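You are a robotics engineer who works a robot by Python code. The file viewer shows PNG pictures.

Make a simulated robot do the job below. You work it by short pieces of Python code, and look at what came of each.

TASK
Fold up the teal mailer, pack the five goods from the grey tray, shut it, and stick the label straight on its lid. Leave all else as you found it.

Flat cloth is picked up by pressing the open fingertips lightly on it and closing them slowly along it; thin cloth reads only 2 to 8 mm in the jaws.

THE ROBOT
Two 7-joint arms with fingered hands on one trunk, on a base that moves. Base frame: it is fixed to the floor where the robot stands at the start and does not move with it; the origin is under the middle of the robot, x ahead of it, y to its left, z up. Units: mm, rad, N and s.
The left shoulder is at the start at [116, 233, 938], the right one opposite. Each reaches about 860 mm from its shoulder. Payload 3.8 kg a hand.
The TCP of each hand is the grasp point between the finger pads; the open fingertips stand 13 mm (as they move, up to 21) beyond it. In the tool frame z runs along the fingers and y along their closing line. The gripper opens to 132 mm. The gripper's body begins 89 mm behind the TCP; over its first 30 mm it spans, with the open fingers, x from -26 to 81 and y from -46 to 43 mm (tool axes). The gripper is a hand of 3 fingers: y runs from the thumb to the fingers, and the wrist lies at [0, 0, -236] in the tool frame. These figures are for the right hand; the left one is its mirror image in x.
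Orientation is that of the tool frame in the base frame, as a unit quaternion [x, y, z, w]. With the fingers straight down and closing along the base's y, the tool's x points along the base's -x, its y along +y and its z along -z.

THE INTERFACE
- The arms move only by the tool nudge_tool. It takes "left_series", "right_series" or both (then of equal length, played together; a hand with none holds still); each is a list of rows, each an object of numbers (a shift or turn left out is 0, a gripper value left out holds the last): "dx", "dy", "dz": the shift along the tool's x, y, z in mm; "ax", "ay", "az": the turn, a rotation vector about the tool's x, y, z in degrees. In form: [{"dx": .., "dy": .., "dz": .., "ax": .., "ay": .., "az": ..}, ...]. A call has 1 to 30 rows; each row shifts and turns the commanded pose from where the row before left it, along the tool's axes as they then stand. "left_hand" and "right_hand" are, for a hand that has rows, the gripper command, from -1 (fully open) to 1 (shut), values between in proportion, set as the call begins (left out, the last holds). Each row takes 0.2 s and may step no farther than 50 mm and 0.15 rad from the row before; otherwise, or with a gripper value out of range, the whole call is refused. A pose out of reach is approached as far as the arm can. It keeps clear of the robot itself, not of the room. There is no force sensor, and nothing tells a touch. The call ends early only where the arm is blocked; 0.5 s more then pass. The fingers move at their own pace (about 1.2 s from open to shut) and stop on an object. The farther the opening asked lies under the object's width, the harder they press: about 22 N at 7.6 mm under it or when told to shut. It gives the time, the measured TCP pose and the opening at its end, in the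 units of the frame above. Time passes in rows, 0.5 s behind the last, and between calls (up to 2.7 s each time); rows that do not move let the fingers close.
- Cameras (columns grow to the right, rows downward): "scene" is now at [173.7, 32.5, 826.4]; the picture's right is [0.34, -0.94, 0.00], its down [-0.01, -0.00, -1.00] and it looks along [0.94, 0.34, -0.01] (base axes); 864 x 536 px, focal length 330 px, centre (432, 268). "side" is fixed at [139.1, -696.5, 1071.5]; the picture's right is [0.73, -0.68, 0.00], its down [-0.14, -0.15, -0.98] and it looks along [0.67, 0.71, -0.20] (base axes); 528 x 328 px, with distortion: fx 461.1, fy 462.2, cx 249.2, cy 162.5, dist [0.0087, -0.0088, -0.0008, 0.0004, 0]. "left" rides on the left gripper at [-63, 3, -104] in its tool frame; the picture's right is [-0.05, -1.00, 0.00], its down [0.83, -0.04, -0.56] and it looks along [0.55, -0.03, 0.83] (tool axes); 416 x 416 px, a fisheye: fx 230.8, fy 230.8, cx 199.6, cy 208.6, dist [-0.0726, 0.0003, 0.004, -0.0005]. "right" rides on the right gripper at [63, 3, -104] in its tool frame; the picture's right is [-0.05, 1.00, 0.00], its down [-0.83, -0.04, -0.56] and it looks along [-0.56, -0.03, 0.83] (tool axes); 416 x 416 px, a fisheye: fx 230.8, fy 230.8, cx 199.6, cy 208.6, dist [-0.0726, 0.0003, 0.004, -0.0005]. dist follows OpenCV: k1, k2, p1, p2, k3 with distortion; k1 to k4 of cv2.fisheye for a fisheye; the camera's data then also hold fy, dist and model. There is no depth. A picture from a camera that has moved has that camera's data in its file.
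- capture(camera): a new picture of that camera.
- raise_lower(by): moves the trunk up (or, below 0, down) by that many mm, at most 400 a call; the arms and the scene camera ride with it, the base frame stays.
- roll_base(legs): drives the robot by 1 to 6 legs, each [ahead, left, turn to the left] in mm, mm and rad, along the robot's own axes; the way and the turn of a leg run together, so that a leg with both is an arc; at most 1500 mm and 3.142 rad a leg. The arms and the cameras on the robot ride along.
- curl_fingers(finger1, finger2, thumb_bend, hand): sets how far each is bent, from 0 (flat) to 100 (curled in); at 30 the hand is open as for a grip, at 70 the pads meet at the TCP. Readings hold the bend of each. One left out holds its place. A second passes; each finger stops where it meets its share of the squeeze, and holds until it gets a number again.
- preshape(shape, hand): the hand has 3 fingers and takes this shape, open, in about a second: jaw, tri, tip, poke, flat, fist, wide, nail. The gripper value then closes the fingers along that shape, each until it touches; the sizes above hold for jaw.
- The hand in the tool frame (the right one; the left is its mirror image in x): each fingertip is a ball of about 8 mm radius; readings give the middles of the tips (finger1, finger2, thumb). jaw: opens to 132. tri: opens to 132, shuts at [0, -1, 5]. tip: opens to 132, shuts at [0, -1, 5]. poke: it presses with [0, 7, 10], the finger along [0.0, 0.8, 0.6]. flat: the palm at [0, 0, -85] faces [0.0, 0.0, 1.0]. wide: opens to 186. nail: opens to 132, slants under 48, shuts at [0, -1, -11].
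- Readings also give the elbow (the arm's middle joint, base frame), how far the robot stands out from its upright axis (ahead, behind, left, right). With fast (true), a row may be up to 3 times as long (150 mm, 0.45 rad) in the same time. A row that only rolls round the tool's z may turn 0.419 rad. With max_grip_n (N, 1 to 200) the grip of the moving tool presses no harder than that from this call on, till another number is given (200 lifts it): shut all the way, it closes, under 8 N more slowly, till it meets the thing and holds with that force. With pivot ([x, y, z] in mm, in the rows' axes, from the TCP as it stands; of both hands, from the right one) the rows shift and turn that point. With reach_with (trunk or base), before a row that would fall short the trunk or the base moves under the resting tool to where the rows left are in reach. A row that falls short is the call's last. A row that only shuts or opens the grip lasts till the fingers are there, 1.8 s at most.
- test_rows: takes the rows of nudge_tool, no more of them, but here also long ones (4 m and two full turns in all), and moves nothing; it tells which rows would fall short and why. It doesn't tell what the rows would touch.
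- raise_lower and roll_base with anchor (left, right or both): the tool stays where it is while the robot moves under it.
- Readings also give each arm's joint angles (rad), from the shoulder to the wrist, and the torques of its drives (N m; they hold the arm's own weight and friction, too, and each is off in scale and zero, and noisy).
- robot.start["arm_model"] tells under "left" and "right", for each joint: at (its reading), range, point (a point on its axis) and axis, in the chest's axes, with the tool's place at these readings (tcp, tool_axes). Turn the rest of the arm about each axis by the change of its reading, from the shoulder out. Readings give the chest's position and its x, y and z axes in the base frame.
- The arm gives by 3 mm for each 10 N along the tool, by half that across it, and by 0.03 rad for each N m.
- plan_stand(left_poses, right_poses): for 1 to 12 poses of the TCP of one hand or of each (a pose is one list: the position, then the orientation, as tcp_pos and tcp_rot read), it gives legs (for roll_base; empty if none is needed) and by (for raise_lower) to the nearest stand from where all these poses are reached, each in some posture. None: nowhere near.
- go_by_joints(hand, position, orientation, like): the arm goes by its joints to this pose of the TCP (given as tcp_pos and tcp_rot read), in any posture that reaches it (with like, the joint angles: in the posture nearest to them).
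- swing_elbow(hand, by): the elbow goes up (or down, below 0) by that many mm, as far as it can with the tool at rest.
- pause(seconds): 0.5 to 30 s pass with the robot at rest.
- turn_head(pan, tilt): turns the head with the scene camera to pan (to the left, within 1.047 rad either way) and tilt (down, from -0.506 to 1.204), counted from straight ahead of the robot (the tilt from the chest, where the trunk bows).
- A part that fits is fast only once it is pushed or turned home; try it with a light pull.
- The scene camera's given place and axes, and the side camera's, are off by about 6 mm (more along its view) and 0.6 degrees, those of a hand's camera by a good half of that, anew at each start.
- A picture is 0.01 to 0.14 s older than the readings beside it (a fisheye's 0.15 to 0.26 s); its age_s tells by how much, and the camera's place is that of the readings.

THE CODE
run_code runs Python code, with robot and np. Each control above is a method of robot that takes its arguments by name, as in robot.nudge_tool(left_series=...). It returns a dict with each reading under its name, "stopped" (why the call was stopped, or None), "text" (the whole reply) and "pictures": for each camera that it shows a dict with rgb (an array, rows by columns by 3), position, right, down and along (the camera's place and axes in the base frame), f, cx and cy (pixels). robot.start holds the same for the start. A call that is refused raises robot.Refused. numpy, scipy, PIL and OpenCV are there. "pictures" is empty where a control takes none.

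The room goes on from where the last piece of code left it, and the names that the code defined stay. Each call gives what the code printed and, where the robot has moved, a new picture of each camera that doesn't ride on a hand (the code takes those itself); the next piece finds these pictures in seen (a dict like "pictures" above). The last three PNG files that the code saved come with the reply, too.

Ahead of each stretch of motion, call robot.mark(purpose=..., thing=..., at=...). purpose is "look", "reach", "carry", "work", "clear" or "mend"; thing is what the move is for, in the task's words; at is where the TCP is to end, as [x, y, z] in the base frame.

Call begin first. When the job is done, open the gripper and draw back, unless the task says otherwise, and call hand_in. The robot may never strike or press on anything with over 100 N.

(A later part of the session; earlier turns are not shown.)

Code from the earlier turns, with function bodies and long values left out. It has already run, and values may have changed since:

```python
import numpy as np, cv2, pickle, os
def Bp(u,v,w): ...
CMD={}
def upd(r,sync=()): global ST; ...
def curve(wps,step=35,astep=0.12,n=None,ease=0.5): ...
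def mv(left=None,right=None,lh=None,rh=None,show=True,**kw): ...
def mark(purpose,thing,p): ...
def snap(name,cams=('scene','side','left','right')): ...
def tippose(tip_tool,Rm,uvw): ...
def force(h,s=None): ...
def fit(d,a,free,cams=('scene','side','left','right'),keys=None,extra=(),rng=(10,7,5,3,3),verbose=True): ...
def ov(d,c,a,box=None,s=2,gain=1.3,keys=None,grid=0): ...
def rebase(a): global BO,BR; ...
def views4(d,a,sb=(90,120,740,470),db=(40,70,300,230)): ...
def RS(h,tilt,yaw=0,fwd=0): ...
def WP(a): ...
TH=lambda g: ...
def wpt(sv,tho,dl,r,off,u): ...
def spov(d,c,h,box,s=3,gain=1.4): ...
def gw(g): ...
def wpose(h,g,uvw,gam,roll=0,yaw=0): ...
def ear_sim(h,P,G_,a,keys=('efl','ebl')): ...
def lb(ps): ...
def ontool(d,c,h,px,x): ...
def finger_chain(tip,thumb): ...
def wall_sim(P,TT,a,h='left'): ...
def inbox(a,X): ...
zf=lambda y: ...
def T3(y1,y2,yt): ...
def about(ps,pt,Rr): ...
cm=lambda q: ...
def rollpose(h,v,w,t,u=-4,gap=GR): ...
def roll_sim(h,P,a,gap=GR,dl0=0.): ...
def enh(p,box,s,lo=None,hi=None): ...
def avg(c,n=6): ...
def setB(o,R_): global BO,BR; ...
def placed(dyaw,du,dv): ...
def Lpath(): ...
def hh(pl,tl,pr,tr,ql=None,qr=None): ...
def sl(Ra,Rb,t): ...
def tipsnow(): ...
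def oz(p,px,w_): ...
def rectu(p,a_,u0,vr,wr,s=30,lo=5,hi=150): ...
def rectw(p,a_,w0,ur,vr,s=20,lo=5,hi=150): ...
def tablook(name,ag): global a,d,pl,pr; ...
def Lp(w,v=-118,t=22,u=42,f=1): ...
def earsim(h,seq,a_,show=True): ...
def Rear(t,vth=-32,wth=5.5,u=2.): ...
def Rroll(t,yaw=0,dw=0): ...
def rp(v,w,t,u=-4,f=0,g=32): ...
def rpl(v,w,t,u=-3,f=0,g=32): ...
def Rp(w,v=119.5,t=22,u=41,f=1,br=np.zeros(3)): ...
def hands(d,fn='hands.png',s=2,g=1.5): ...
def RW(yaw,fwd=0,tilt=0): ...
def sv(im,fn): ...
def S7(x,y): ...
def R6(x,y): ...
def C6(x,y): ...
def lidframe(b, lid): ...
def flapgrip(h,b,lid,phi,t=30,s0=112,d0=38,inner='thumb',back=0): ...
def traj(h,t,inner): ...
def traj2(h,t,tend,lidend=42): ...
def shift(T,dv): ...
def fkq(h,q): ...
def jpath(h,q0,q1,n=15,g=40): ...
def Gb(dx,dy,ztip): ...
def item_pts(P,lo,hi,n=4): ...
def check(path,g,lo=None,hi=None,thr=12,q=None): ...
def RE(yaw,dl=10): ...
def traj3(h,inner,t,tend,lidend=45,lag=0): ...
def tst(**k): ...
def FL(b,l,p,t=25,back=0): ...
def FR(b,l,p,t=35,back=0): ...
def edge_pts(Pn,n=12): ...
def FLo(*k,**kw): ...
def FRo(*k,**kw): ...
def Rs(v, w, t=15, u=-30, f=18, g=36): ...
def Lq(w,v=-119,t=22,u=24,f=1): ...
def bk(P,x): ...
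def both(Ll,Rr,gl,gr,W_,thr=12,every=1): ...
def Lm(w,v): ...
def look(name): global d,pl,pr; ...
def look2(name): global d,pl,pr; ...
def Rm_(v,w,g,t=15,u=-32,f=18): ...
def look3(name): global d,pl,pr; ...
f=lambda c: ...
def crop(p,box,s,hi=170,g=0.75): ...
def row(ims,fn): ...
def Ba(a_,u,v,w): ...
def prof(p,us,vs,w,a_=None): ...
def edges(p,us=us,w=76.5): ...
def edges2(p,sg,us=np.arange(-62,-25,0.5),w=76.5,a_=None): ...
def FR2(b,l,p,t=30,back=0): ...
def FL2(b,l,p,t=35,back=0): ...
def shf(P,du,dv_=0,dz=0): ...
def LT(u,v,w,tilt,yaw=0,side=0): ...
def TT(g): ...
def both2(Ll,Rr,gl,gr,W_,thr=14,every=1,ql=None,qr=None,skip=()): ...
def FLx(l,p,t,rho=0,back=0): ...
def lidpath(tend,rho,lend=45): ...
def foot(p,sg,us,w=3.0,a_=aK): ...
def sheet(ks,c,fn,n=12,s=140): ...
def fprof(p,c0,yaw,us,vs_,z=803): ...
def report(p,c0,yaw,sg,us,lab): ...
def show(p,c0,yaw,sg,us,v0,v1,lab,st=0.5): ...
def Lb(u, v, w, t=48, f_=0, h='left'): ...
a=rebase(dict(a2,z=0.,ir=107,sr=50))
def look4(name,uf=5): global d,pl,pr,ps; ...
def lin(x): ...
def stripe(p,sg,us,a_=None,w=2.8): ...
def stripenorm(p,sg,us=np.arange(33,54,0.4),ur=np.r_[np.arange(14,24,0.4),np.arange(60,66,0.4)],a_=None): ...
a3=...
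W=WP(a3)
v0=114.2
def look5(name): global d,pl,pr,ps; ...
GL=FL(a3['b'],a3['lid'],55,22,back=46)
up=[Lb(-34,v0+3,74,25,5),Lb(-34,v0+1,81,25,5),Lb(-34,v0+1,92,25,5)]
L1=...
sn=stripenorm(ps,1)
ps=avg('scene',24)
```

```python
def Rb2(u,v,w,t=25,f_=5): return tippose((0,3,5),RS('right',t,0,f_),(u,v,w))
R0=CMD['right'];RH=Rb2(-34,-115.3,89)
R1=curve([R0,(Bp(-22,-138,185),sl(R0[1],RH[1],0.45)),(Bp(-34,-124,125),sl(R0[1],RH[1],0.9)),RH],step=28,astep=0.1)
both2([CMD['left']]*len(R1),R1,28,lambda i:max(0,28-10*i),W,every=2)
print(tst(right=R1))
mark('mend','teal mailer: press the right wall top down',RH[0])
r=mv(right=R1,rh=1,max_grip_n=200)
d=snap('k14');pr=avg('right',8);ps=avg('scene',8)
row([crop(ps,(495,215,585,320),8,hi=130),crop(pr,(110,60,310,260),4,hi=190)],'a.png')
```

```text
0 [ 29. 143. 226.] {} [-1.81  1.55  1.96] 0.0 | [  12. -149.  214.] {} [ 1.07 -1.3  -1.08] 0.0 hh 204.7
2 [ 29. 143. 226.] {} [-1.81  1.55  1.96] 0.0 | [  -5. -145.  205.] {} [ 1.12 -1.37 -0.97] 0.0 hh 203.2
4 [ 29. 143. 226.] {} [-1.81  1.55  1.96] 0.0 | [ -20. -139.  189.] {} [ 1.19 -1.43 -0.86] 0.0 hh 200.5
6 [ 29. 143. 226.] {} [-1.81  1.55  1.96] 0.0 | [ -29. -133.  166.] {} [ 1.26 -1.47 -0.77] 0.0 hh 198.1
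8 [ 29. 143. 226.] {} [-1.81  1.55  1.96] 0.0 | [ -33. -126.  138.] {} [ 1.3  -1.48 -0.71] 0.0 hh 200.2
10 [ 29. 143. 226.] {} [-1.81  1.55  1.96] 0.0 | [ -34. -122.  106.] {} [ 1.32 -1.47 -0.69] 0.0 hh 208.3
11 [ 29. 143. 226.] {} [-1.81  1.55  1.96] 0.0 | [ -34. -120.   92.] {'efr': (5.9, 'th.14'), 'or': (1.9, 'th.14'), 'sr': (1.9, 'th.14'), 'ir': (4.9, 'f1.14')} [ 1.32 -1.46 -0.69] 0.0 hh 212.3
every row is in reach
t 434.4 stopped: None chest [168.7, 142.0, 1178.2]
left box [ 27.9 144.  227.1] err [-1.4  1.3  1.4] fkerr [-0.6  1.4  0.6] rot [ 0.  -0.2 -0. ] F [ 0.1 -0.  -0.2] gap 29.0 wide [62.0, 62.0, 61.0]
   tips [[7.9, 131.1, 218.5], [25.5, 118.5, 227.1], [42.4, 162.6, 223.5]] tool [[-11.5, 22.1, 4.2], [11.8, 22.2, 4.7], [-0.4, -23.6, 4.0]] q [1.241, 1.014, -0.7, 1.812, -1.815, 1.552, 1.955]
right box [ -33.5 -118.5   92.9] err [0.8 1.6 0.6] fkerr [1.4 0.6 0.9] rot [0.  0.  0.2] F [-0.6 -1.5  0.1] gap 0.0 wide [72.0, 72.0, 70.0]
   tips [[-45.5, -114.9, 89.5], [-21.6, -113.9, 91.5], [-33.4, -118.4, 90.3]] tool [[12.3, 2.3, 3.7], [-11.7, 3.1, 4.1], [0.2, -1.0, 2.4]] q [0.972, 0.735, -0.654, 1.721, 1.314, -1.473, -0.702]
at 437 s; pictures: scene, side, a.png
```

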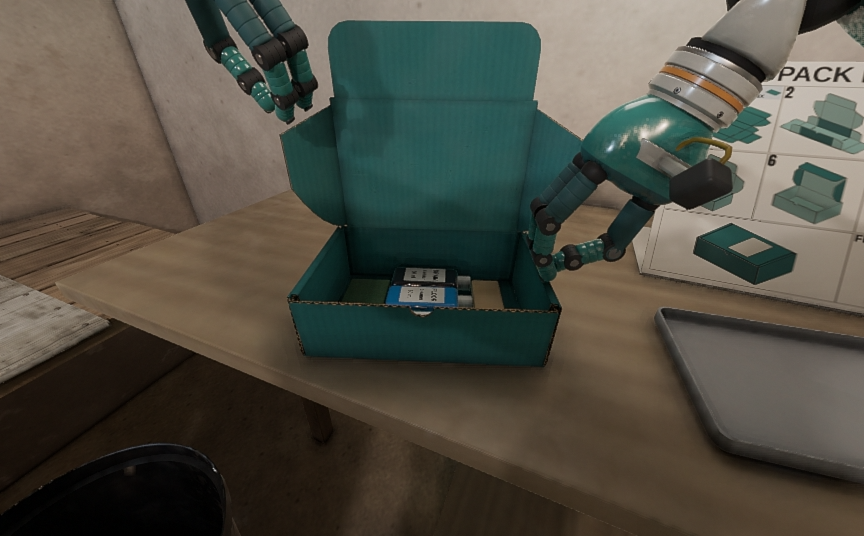

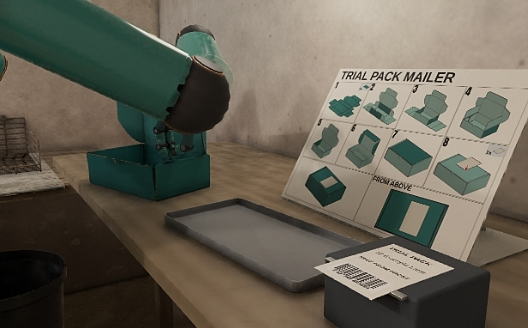

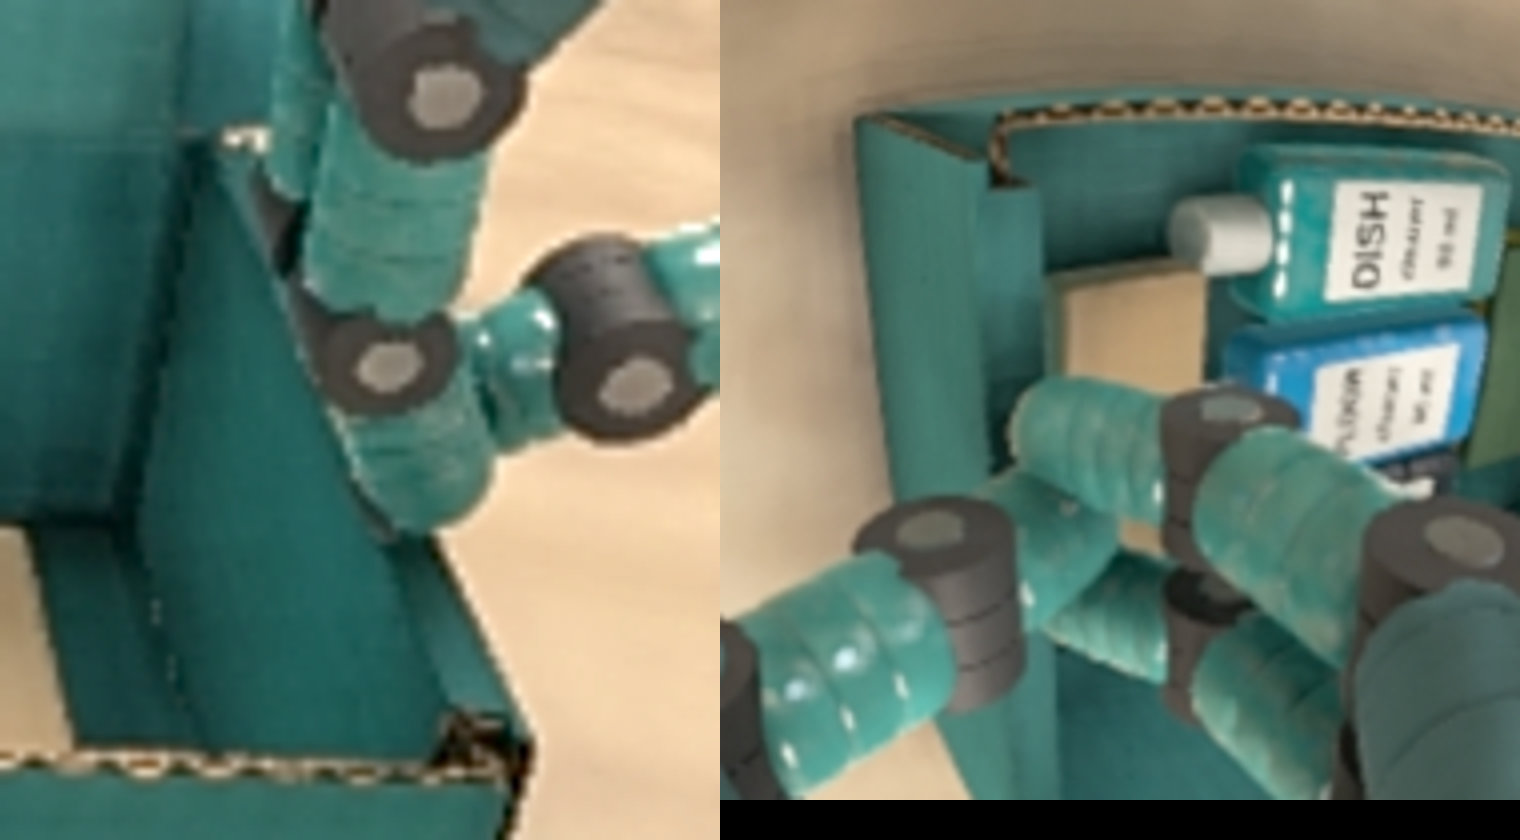

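```python
v0=-114.0
seq=[(v0,85.5),(v0-0.3,82.5),(v0-1.2,79),(v0-2.2,75.5),(v0-3.2,72),(v0-4.1,69),(v0-4.9,66.5)]
r=mv(right=[Rb2(-34,v,w) for v,w in seq])
d=snap('k15');pr=avg('right',8);ps=avg('scene',20)
row([crop(ps,(495,215,585,320),8,hi=130),crop(pr,(110,60,310,260),4,hi=190)],'a.png')
row([crop(ps,(495,262,535,305),18,hi=90),rectu(ps,a,-72.5,(-132,-104),(62,90),s=26,hi=130)],'b.png')
vs_,P=stripe(ps,-1,np.arange(30,52,0.4));print(P[::4,0].round(1).tolist())
```

```text
t 440.6 stopped: None chest [166.6, 142.5, 1178.0]
left box [ 26.1 144.8 223.8] err [-3.2  2.1 -1.9] fkerr [-2.1  1.3 -1.4] rot [-0.1 -0.1  0.1] F [ 0.6 -0.2 -0.8] gap 29.0 wide [62.0, 62.0, 61.0]
   tips [[6.1, 131.9, 215.2], [23.8, 119.3, 223.9], [40.6, 163.5, 220.2]] tool [[-11.5, 22.1, 4.2], [11.8, 22.2, 4.7], [-0.4, -23.6, 4.0]] q [1.237, 1.011, -0.703, 1.81, -1.817, 1.548, 1.953]
right box [ -32.7 -118.6   83.5] err [ 1.6  5.1 13.7] fkerr [ 1.9  3.6 14. ] rot [ 1.1 -0.3  0.2] F [-4.7  1.3 29.7] gap 0.0 wide [72.0, 72.0, 72.0]
   tips [[-44.9, -112.4, 81.8], [-20.8, -114.0, 82.3], [-33.3, -116.0, 84.8]] tool [[12.3, 5.3, 3.2], [-11.7, 3.1, 4.1], [0.5, 2.9, -0.1]] q [0.949, 0.733, -0.654, 1.705, 1.312, -1.443, -0.73]
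[4.5, 4.8, 4.9, 5.0, 5.3, 5.1, 3.8, 2.9, 4.6, 7.7, 4.7, 2.4, 3.1, 3.7, 3.7, 4.1, 4.9, 5.1, 5.3, 5.9, 6.1, 5.8, 6.0, 6.5]
at 441 s; pictures: scene, side, a.png, b.png
```

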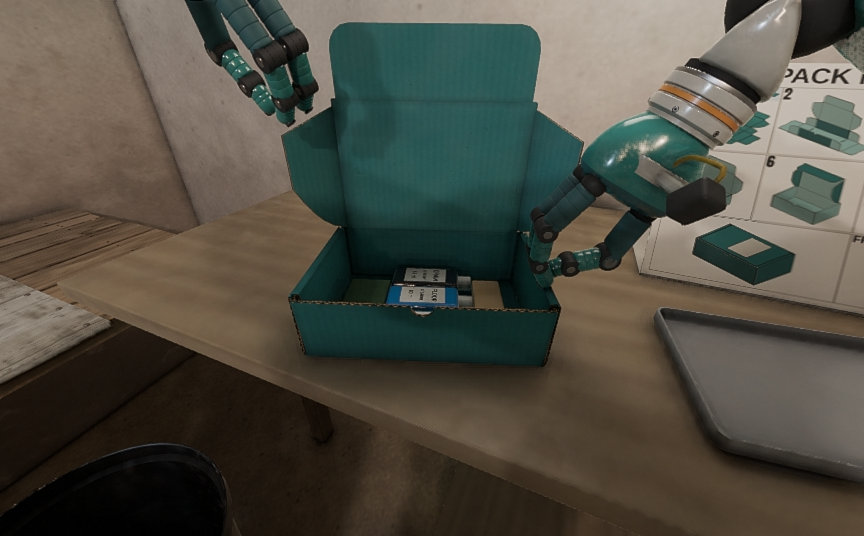

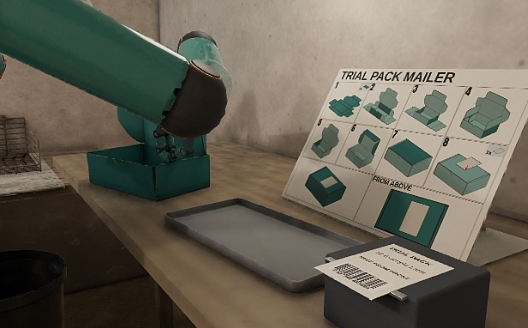

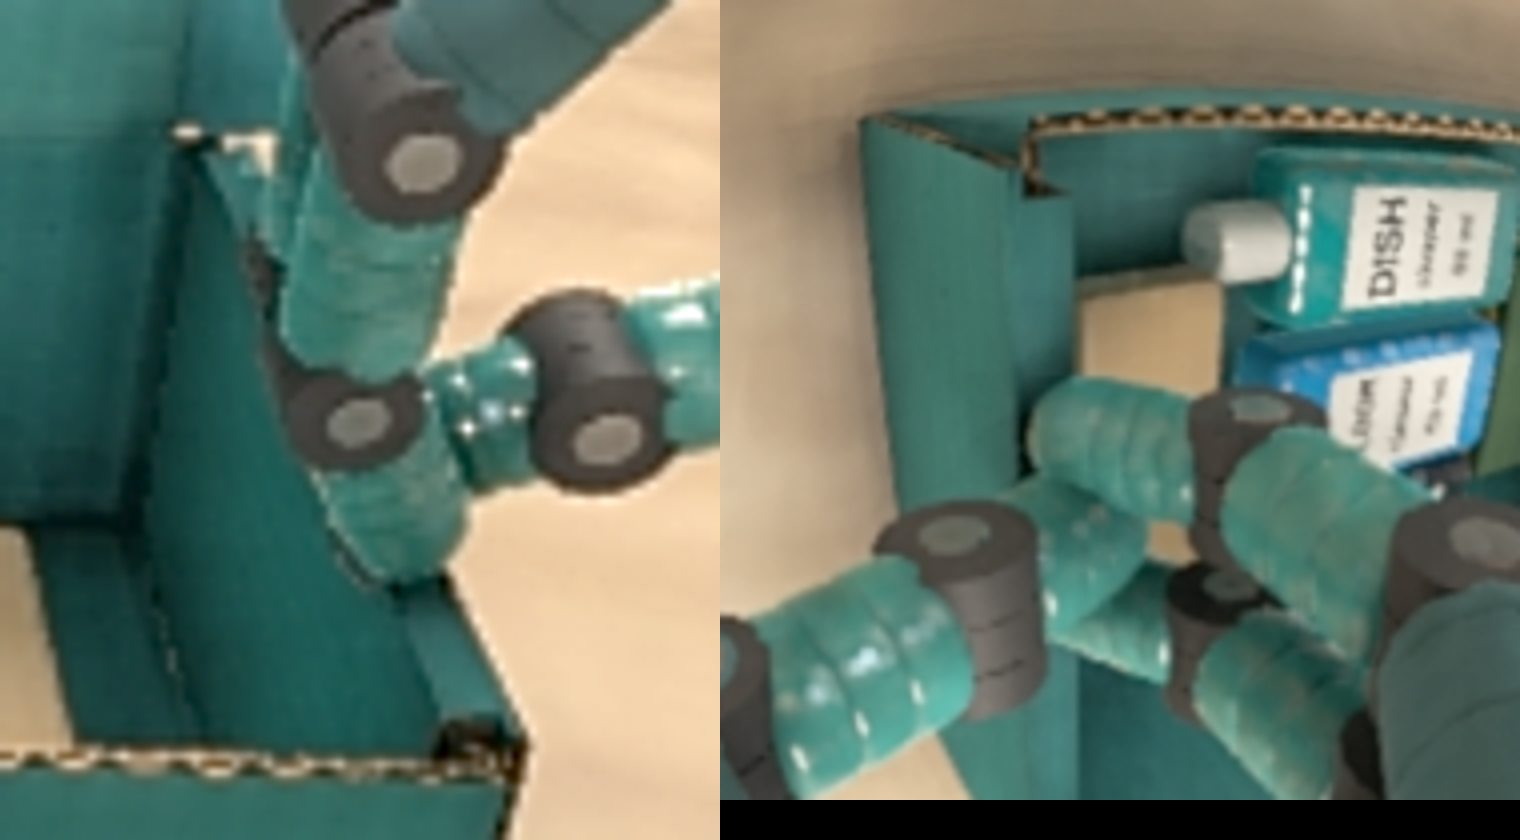

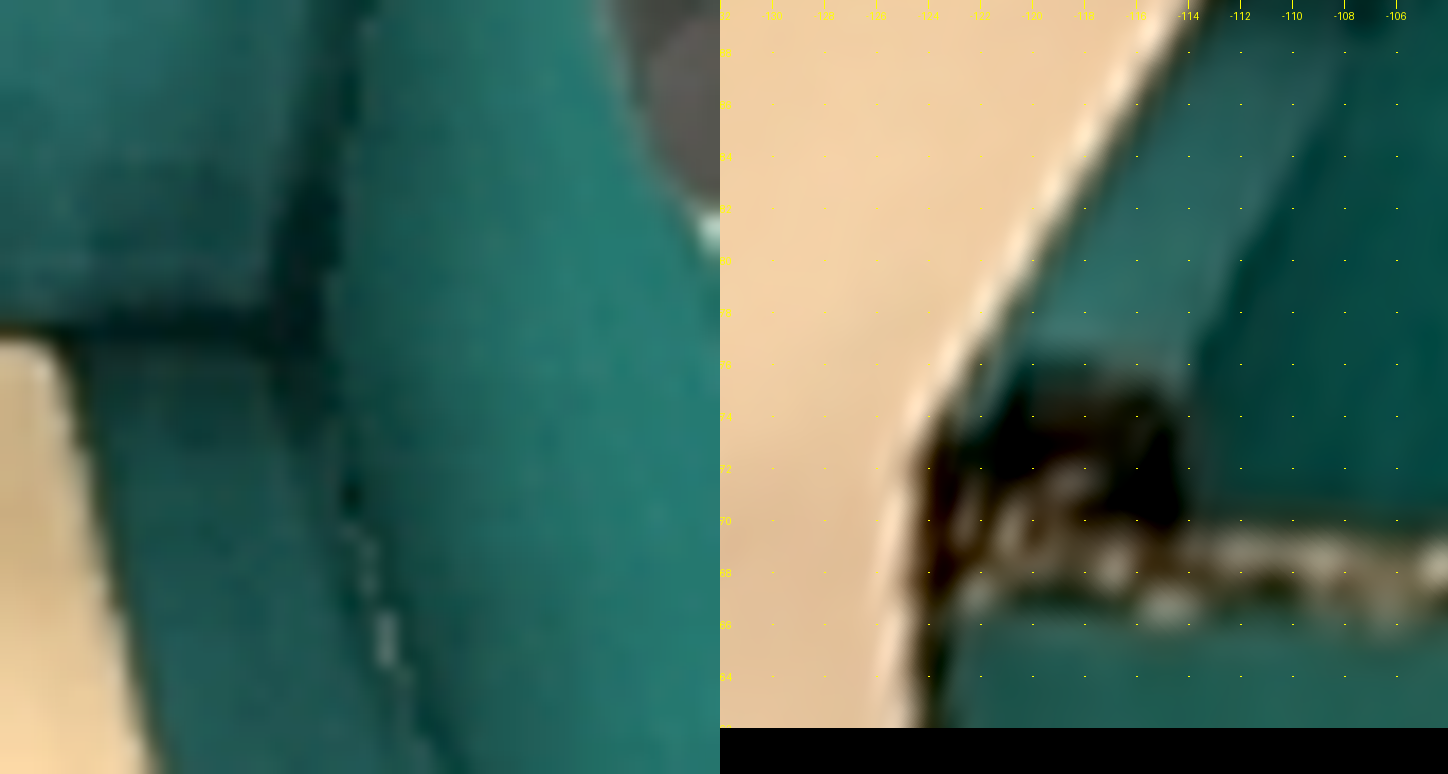

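```python
up=[Rb2(-34,v0-3,73),Rb2(-34,v0-1,80),Rb2(-34,v0-1,92)]
GR=FR2(a3['b'],a3['lid'],55,42,back=46)
R1=curve([up[-1],(Bp(-33,-126,140),sl(up[-1][1],GR[1],0.2)),(Bp(-18,-140,196),sl(up[-1][1],GR[1],0.62)),GR],step=30,astep=0.11)
mark('reach','teal mailer: right dust flap',GR[0])
r=mv(right=up,show=False)
r=mv(right=R1,rh=gw(28))
d=snap('k16');ps=avg('scene',24)
print(edges2(ps,1)[:3],edges2(ps,-1)[:3])
vs_,P=stripe(ps,-1,np.arange(30,52,0.4));print(P[::4,0].round(1).tolist())
row([crop(ps,(335,262,375,305),18,hi=90),crop(ps,(495,262,535,305),18,hi=90)],'a.png')
row([rectu(ps,a,-72.5,(104,132),(62,90),s=26,hi=130),rectu(ps,a,-72.5,(-132,-104),(62,90),s=26,hi=130)],'b.png')
a2=fit(d,dict(a3,sr=90,sl=90,ir=90,il=90),['u','v','yaw','b','f','lid','dl','dr'],cams=('scene','side','left','right'))
row([ov(d,'left',a2),ov(d,'right',a2)],'c.png')
```

```text
t 445.7 stopped: None chest [168.7, 140.8, 1178.0]
left box [ 28.1 144.6 225.3] err [-1.1  1.9 -0.4] fkerr [-0.7  0.2  0.4] rot [-0.  -0.3  0.1] F [-0.   0.1  0. ] gap 29.0 wide [62.0, 62.0, 61.0]
   tips [[8.2, 131.7, 216.7], [25.9, 119.2, 225.3], [42.7, 163.3, 221.7]] tool [[-11.5, 22.1, 4.2], [11.8, 22.2, 4.7], [-0.4, -23.6, 4.0]] q [1.241, 1.014, -0.7, 1.812, -1.815, 1.552, 1.955]
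right box [  18.4 -150.4  217.7] err [0.3 0.1 1.3] fkerr [ 0.6 -0.5  1.1] rot [0.  0.1 0.1] F [-1.3 -0.9 -1.1] gap 27.2 wide [62.0, 62.0, 62.0]
   tips [[1.3, -135.0, 205.5], [15.6, -125.3, 221.5], [34.0, -168.1, 213.9]] tool [[11.9, 22.6, 5.3], [-11.6, 22.1, 5.3], [0.8, -23.4, 4.7]] q [1.025, 0.948, -0.599, 2.026, 1.049, -1.279, -1.122]
(-121.09, -113.05, 8.04) (-119.82, -111.72, 8.09)
[4.6, 5.2, 5.6, 5.6, 5.3, 4.1, 3.3, 3.0, 2.8, 3.1, 3.9, 4.6, 5.0, 5.1, 5.3, 5.8, 6.1, 6.2, 6.9, 7.4, 7.3, 7.5, 8.0, 8.0]
fit {'u': (-1.2, 0.4), 'v': (0.3, 0.2), 'yaw': (0.3, 0.1), 'b': (85.8, 0.5), 'f': (87.7, 0.4), 'lid': (5.5, 0.7), 'dl': (54.5, 0.3), 'dr': (56.0, 0.3)} {'scene': 171, 'side': 120, 'left': 140, 'right': 138} med 0.67
at 446 s; pictures: scene, side, a.png, b.png, c.png
```

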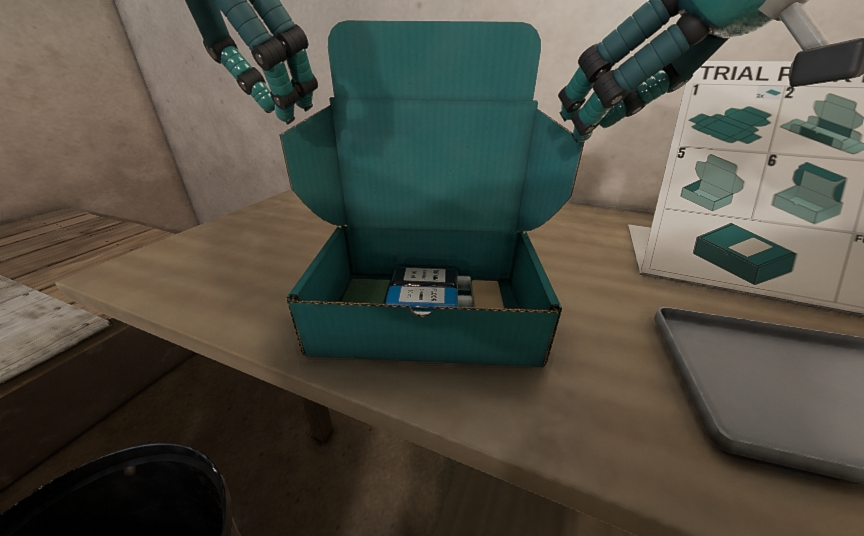

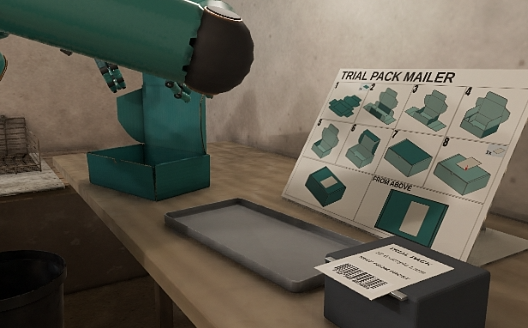

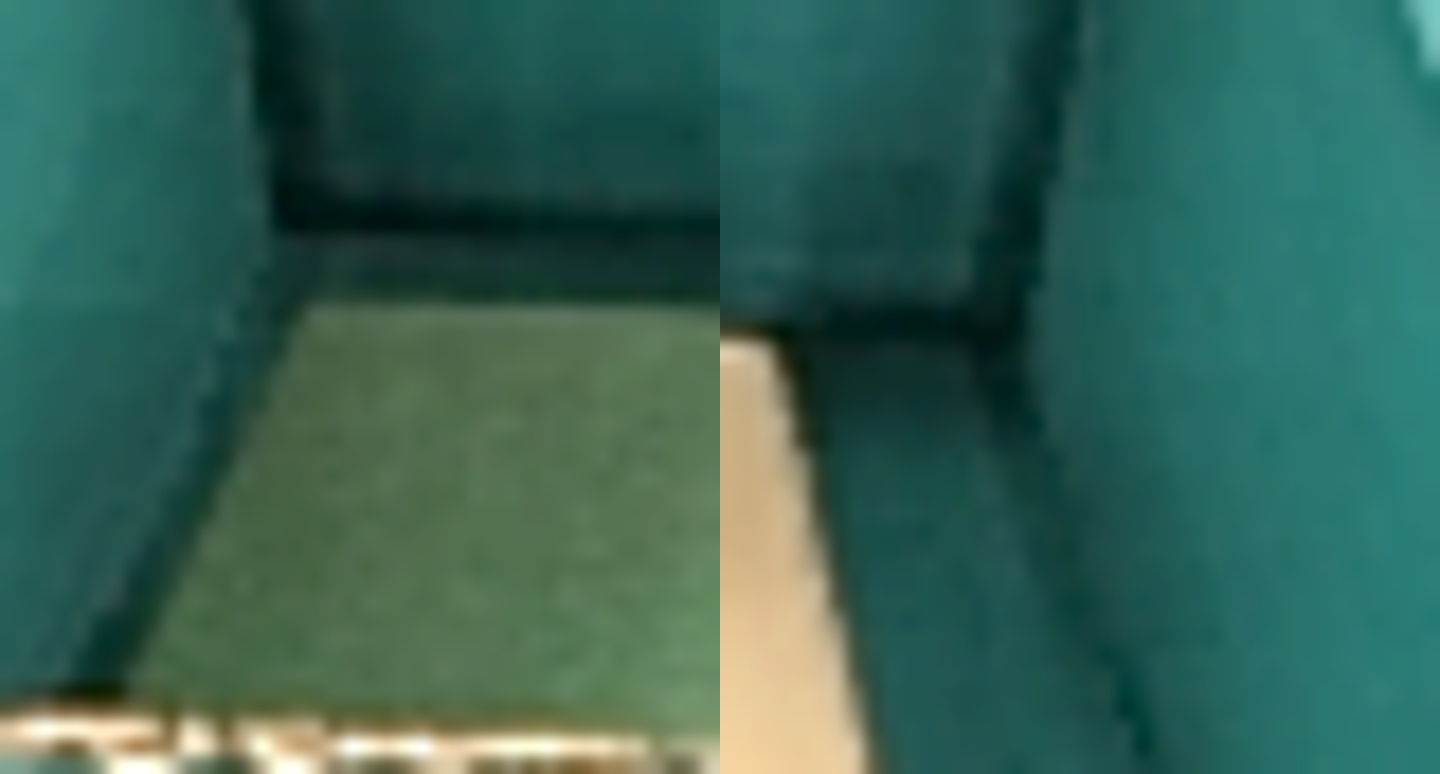

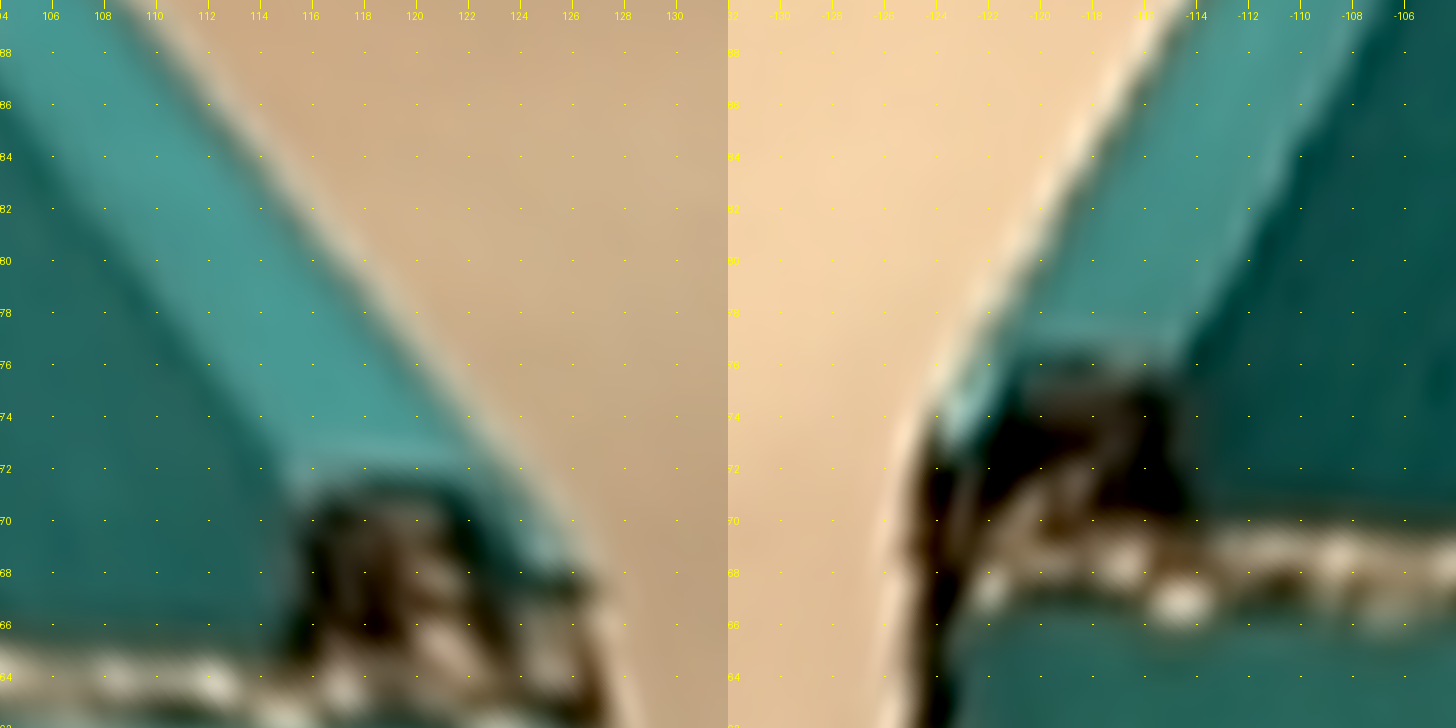

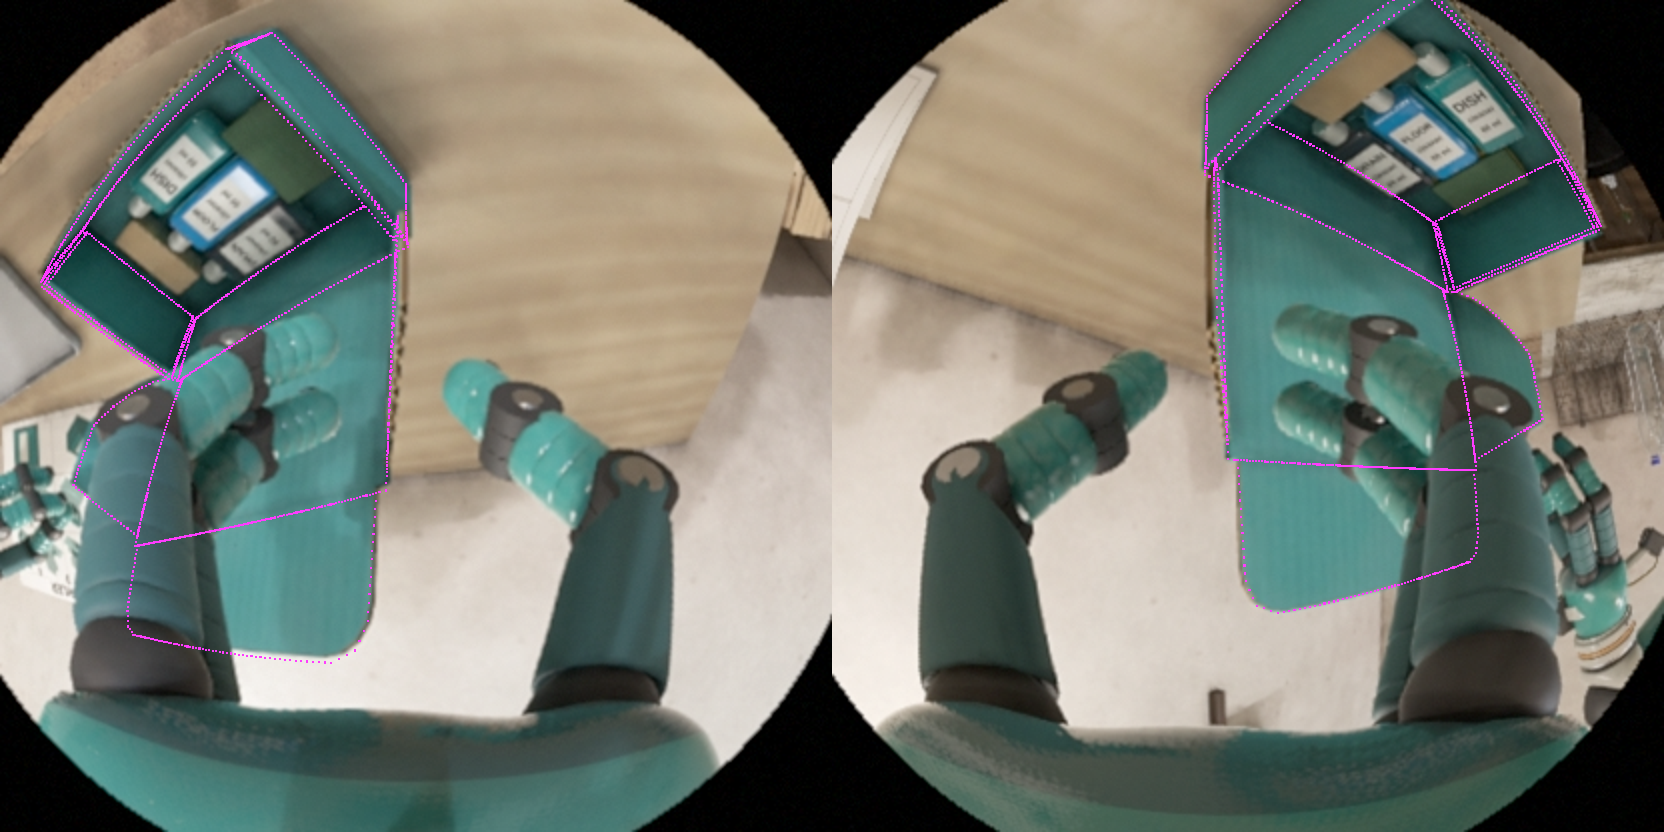

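```python
a=rebase(dict(a2,z=0.));W=WP(a)
b0,l0=a['b'],a['lid']
def FLy(b_,l,p,t,rho=0,back=0):
    P=FL(b_,l,p,t,back);return (P[0],FL(b_,l,p-rho,t)[1])
gL=FLy(b0,l0,55,21);gR=FR2(b0,l0,56,42)
Ls=[];Rr=[];st=[]
for p_ in (60,67,74.5,82,89,94):
    k=(p_-55)/39;Ls.append(FLy(b0,l0,p_,21-2*k));Rr.append(FR2(b0,l0,p_,42));st.append((b0,l0,p_))
seq=[(88,6.5),(89.5,9),(90,13),(90,18),(90,23),(90,28),(90,33),(90,38),(90,42),(90,45)]
for b_,l_ in seq:
    k=(b_+l_-b0-l0)/(135-b0-l0);p_=94-1.5*k
    Ls.append(FLy(b_,l_,p_,19-16*k,3*k));Rr.append(FR2(b_,l_,p_,42+3*k));st.append((b_,l_,p_))
inL=curve([CMD['left'],gL],n=5);inR=curve([CMD['right'],gR],n=5)
print(tst(left=inL+Ls,right=inR+Rr))
both2(Ls,Rr,2,2,lambda i:WP(dict(a,b=st[i][0],lid=st[i][1],dl=st[i][2],dr=st[i][2])),skip=('dl','dr'),every=3)
```

```text
BO [683.26 223.1  800.2 ] yaw 7.58
every row is in reach
0 [ 43. 130. 183.] {} [-1.92  1.52  2.05] 0.0 | [  43. -130.  182.] {} [ 0.88 -1.27 -1.03] 0.0 hh 171.9
3 [ 38. 115. 183.] {} [-2.05  1.66  2.51] 0.0 | [  38. -115.  182.] {} [ 0.56 -1.59 -0.59] 0.0 hh 123.2
6 [ 29. 106. 180.] {} [-2.13  1.74  2.77] 0.0 | [  29. -106.  180.] {} [ 0.37 -1.75 -0.37] 0.0 hh 98.7
9 [  3. 107. 166.] {} [-2.29  1.7   2.88] 0.0 | [   3. -107.  165.] {} [ 0.   -1.69 -0.24] 0.0 hh 100.0
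12 [-18. 107. 144.] {} [-2.55  1.67  2.98] 0.0 | [ -18. -107.  143.] {} [-0.48 -1.6  -0.09] 0.0 hh 101.5
15 [-30. 107. 124.] {'tuck': (10.4, 'body12')} [-2.83  1.66  3.  ] 0.0 | [ -31. -107.  122.] {} [-0.84 -1.55  0.08] 0.0 hh 102.7
at 446 s; pictures: scene, side
```

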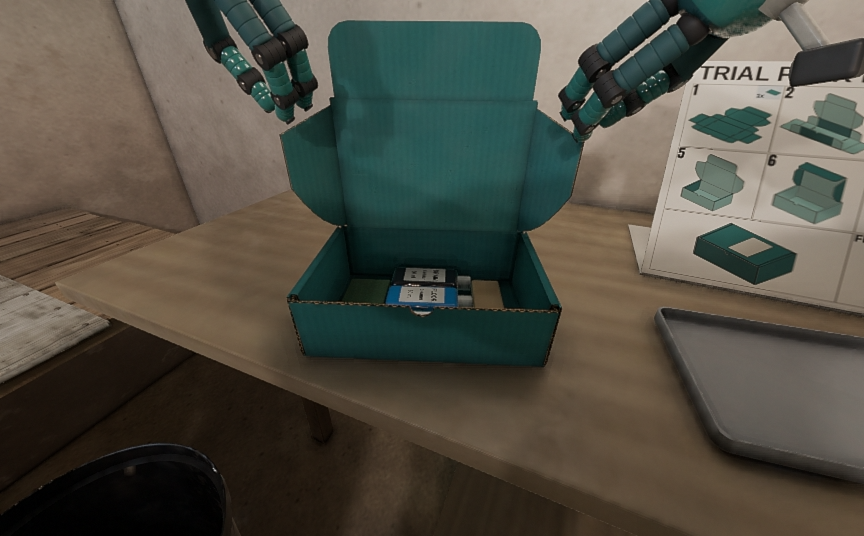

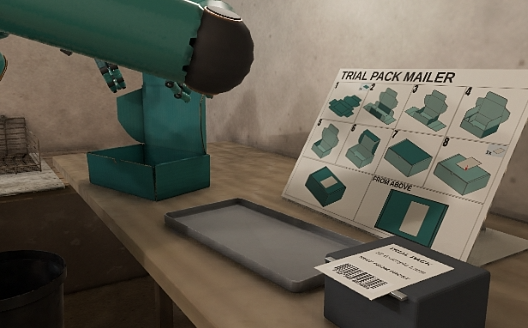

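```python
mark('reach','teal mailer: dust flaps',gR[0])
r=mv(left=inL,right=inR,lh=gw(20),rh=gw(20),show=False)
r=mv(left=[gL],right=[gR],lh=1,rh=1,max_grip_n=13,show=False)
print(ST['left_finger_gap'],ST['right_finger_gap'],force('left'),force('right'))
mark('work','teal mailer: fold dust flaps in and lower the lid',Rr[-1][0])
r=mv(left=Ls,right=Rr)
d=snap('k17');ps=avg('scene',8)
a2=fit(d,dict(a,b=90,lid=45,dl=93,dr=93),['u','v','yaw','lid','f','dl','dr'],cams=('scene','side','left','right'))
print(edges2(ps,-1,a_=a2)[:3],edges2(ps,1,a_=a2)[:3])
views4(d,a2)
```

```text
0.7 0.8 [ 0.4  0.2 -1.2] [-2.6 -1.5 -0.9]
t 452.5 stopped: None chest [168.2, 140.9, 1177.9]
left box [-31.2 109.9 125. ] err [-1.1  2.6  1.3] fkerr [-0.9 -0.6  1.3] rot [-0.3 -0.2 -0.1] F [-0.9  1.8  1. ] gap 0.3 wide [71.0, 71.0, 69.0]
   tips [[-35.6, 103.7, 112.6], [-20.8, 104.0, 131.0], [-28.3, 118.8, 122.8]] tool [[-12.1, 6.2, 5.0], [11.5, 5.8, 3.8], [0.3, -8.9, 3.6]] q [0.979, 0.867, -1.025, 2.304, -2.827, 1.656, 3.009]
right box [ -30.4 -105.1  125.3] err [0.1 2.1 3.6] fkerr [-0.9  0.7  3.4] rot [0.3 0.  0.1] F [-2.  -1.5  0.1] gap 1.4 wide [71.0, 71.0, 69.0]
   tips [[-26.4, -99.8, 113.4], [-25.4, -100.7, 137.3], [-27.8, -115.0, 124.5]] tool [[12.1, 5.0, 3.8], [-11.8, 5.0, 4.8], [0.4, -9.8, 2.9]] q [0.794, 0.609, -1.344, 2.042, -0.845, -1.541, 0.073]
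fit {'u': (-5.0, 0.5), 'v': (0.6, 0.1), 'yaw': (-1.3, 0.1), 'lid': (44.2, 0.0), 'f': (85.8, 0.5), 'dl': (90.9, 0.2), 'dr': (91.1, 0.3)} {'scene': 107, 'side': 14, 'left': 82, 'right': 26} med 0.53
(-123.1, -106.27, 16.83) (-119.18, -111.72, 7.46)
at 452 s; pictures: scene, side, a.png, b.png, c.png
```

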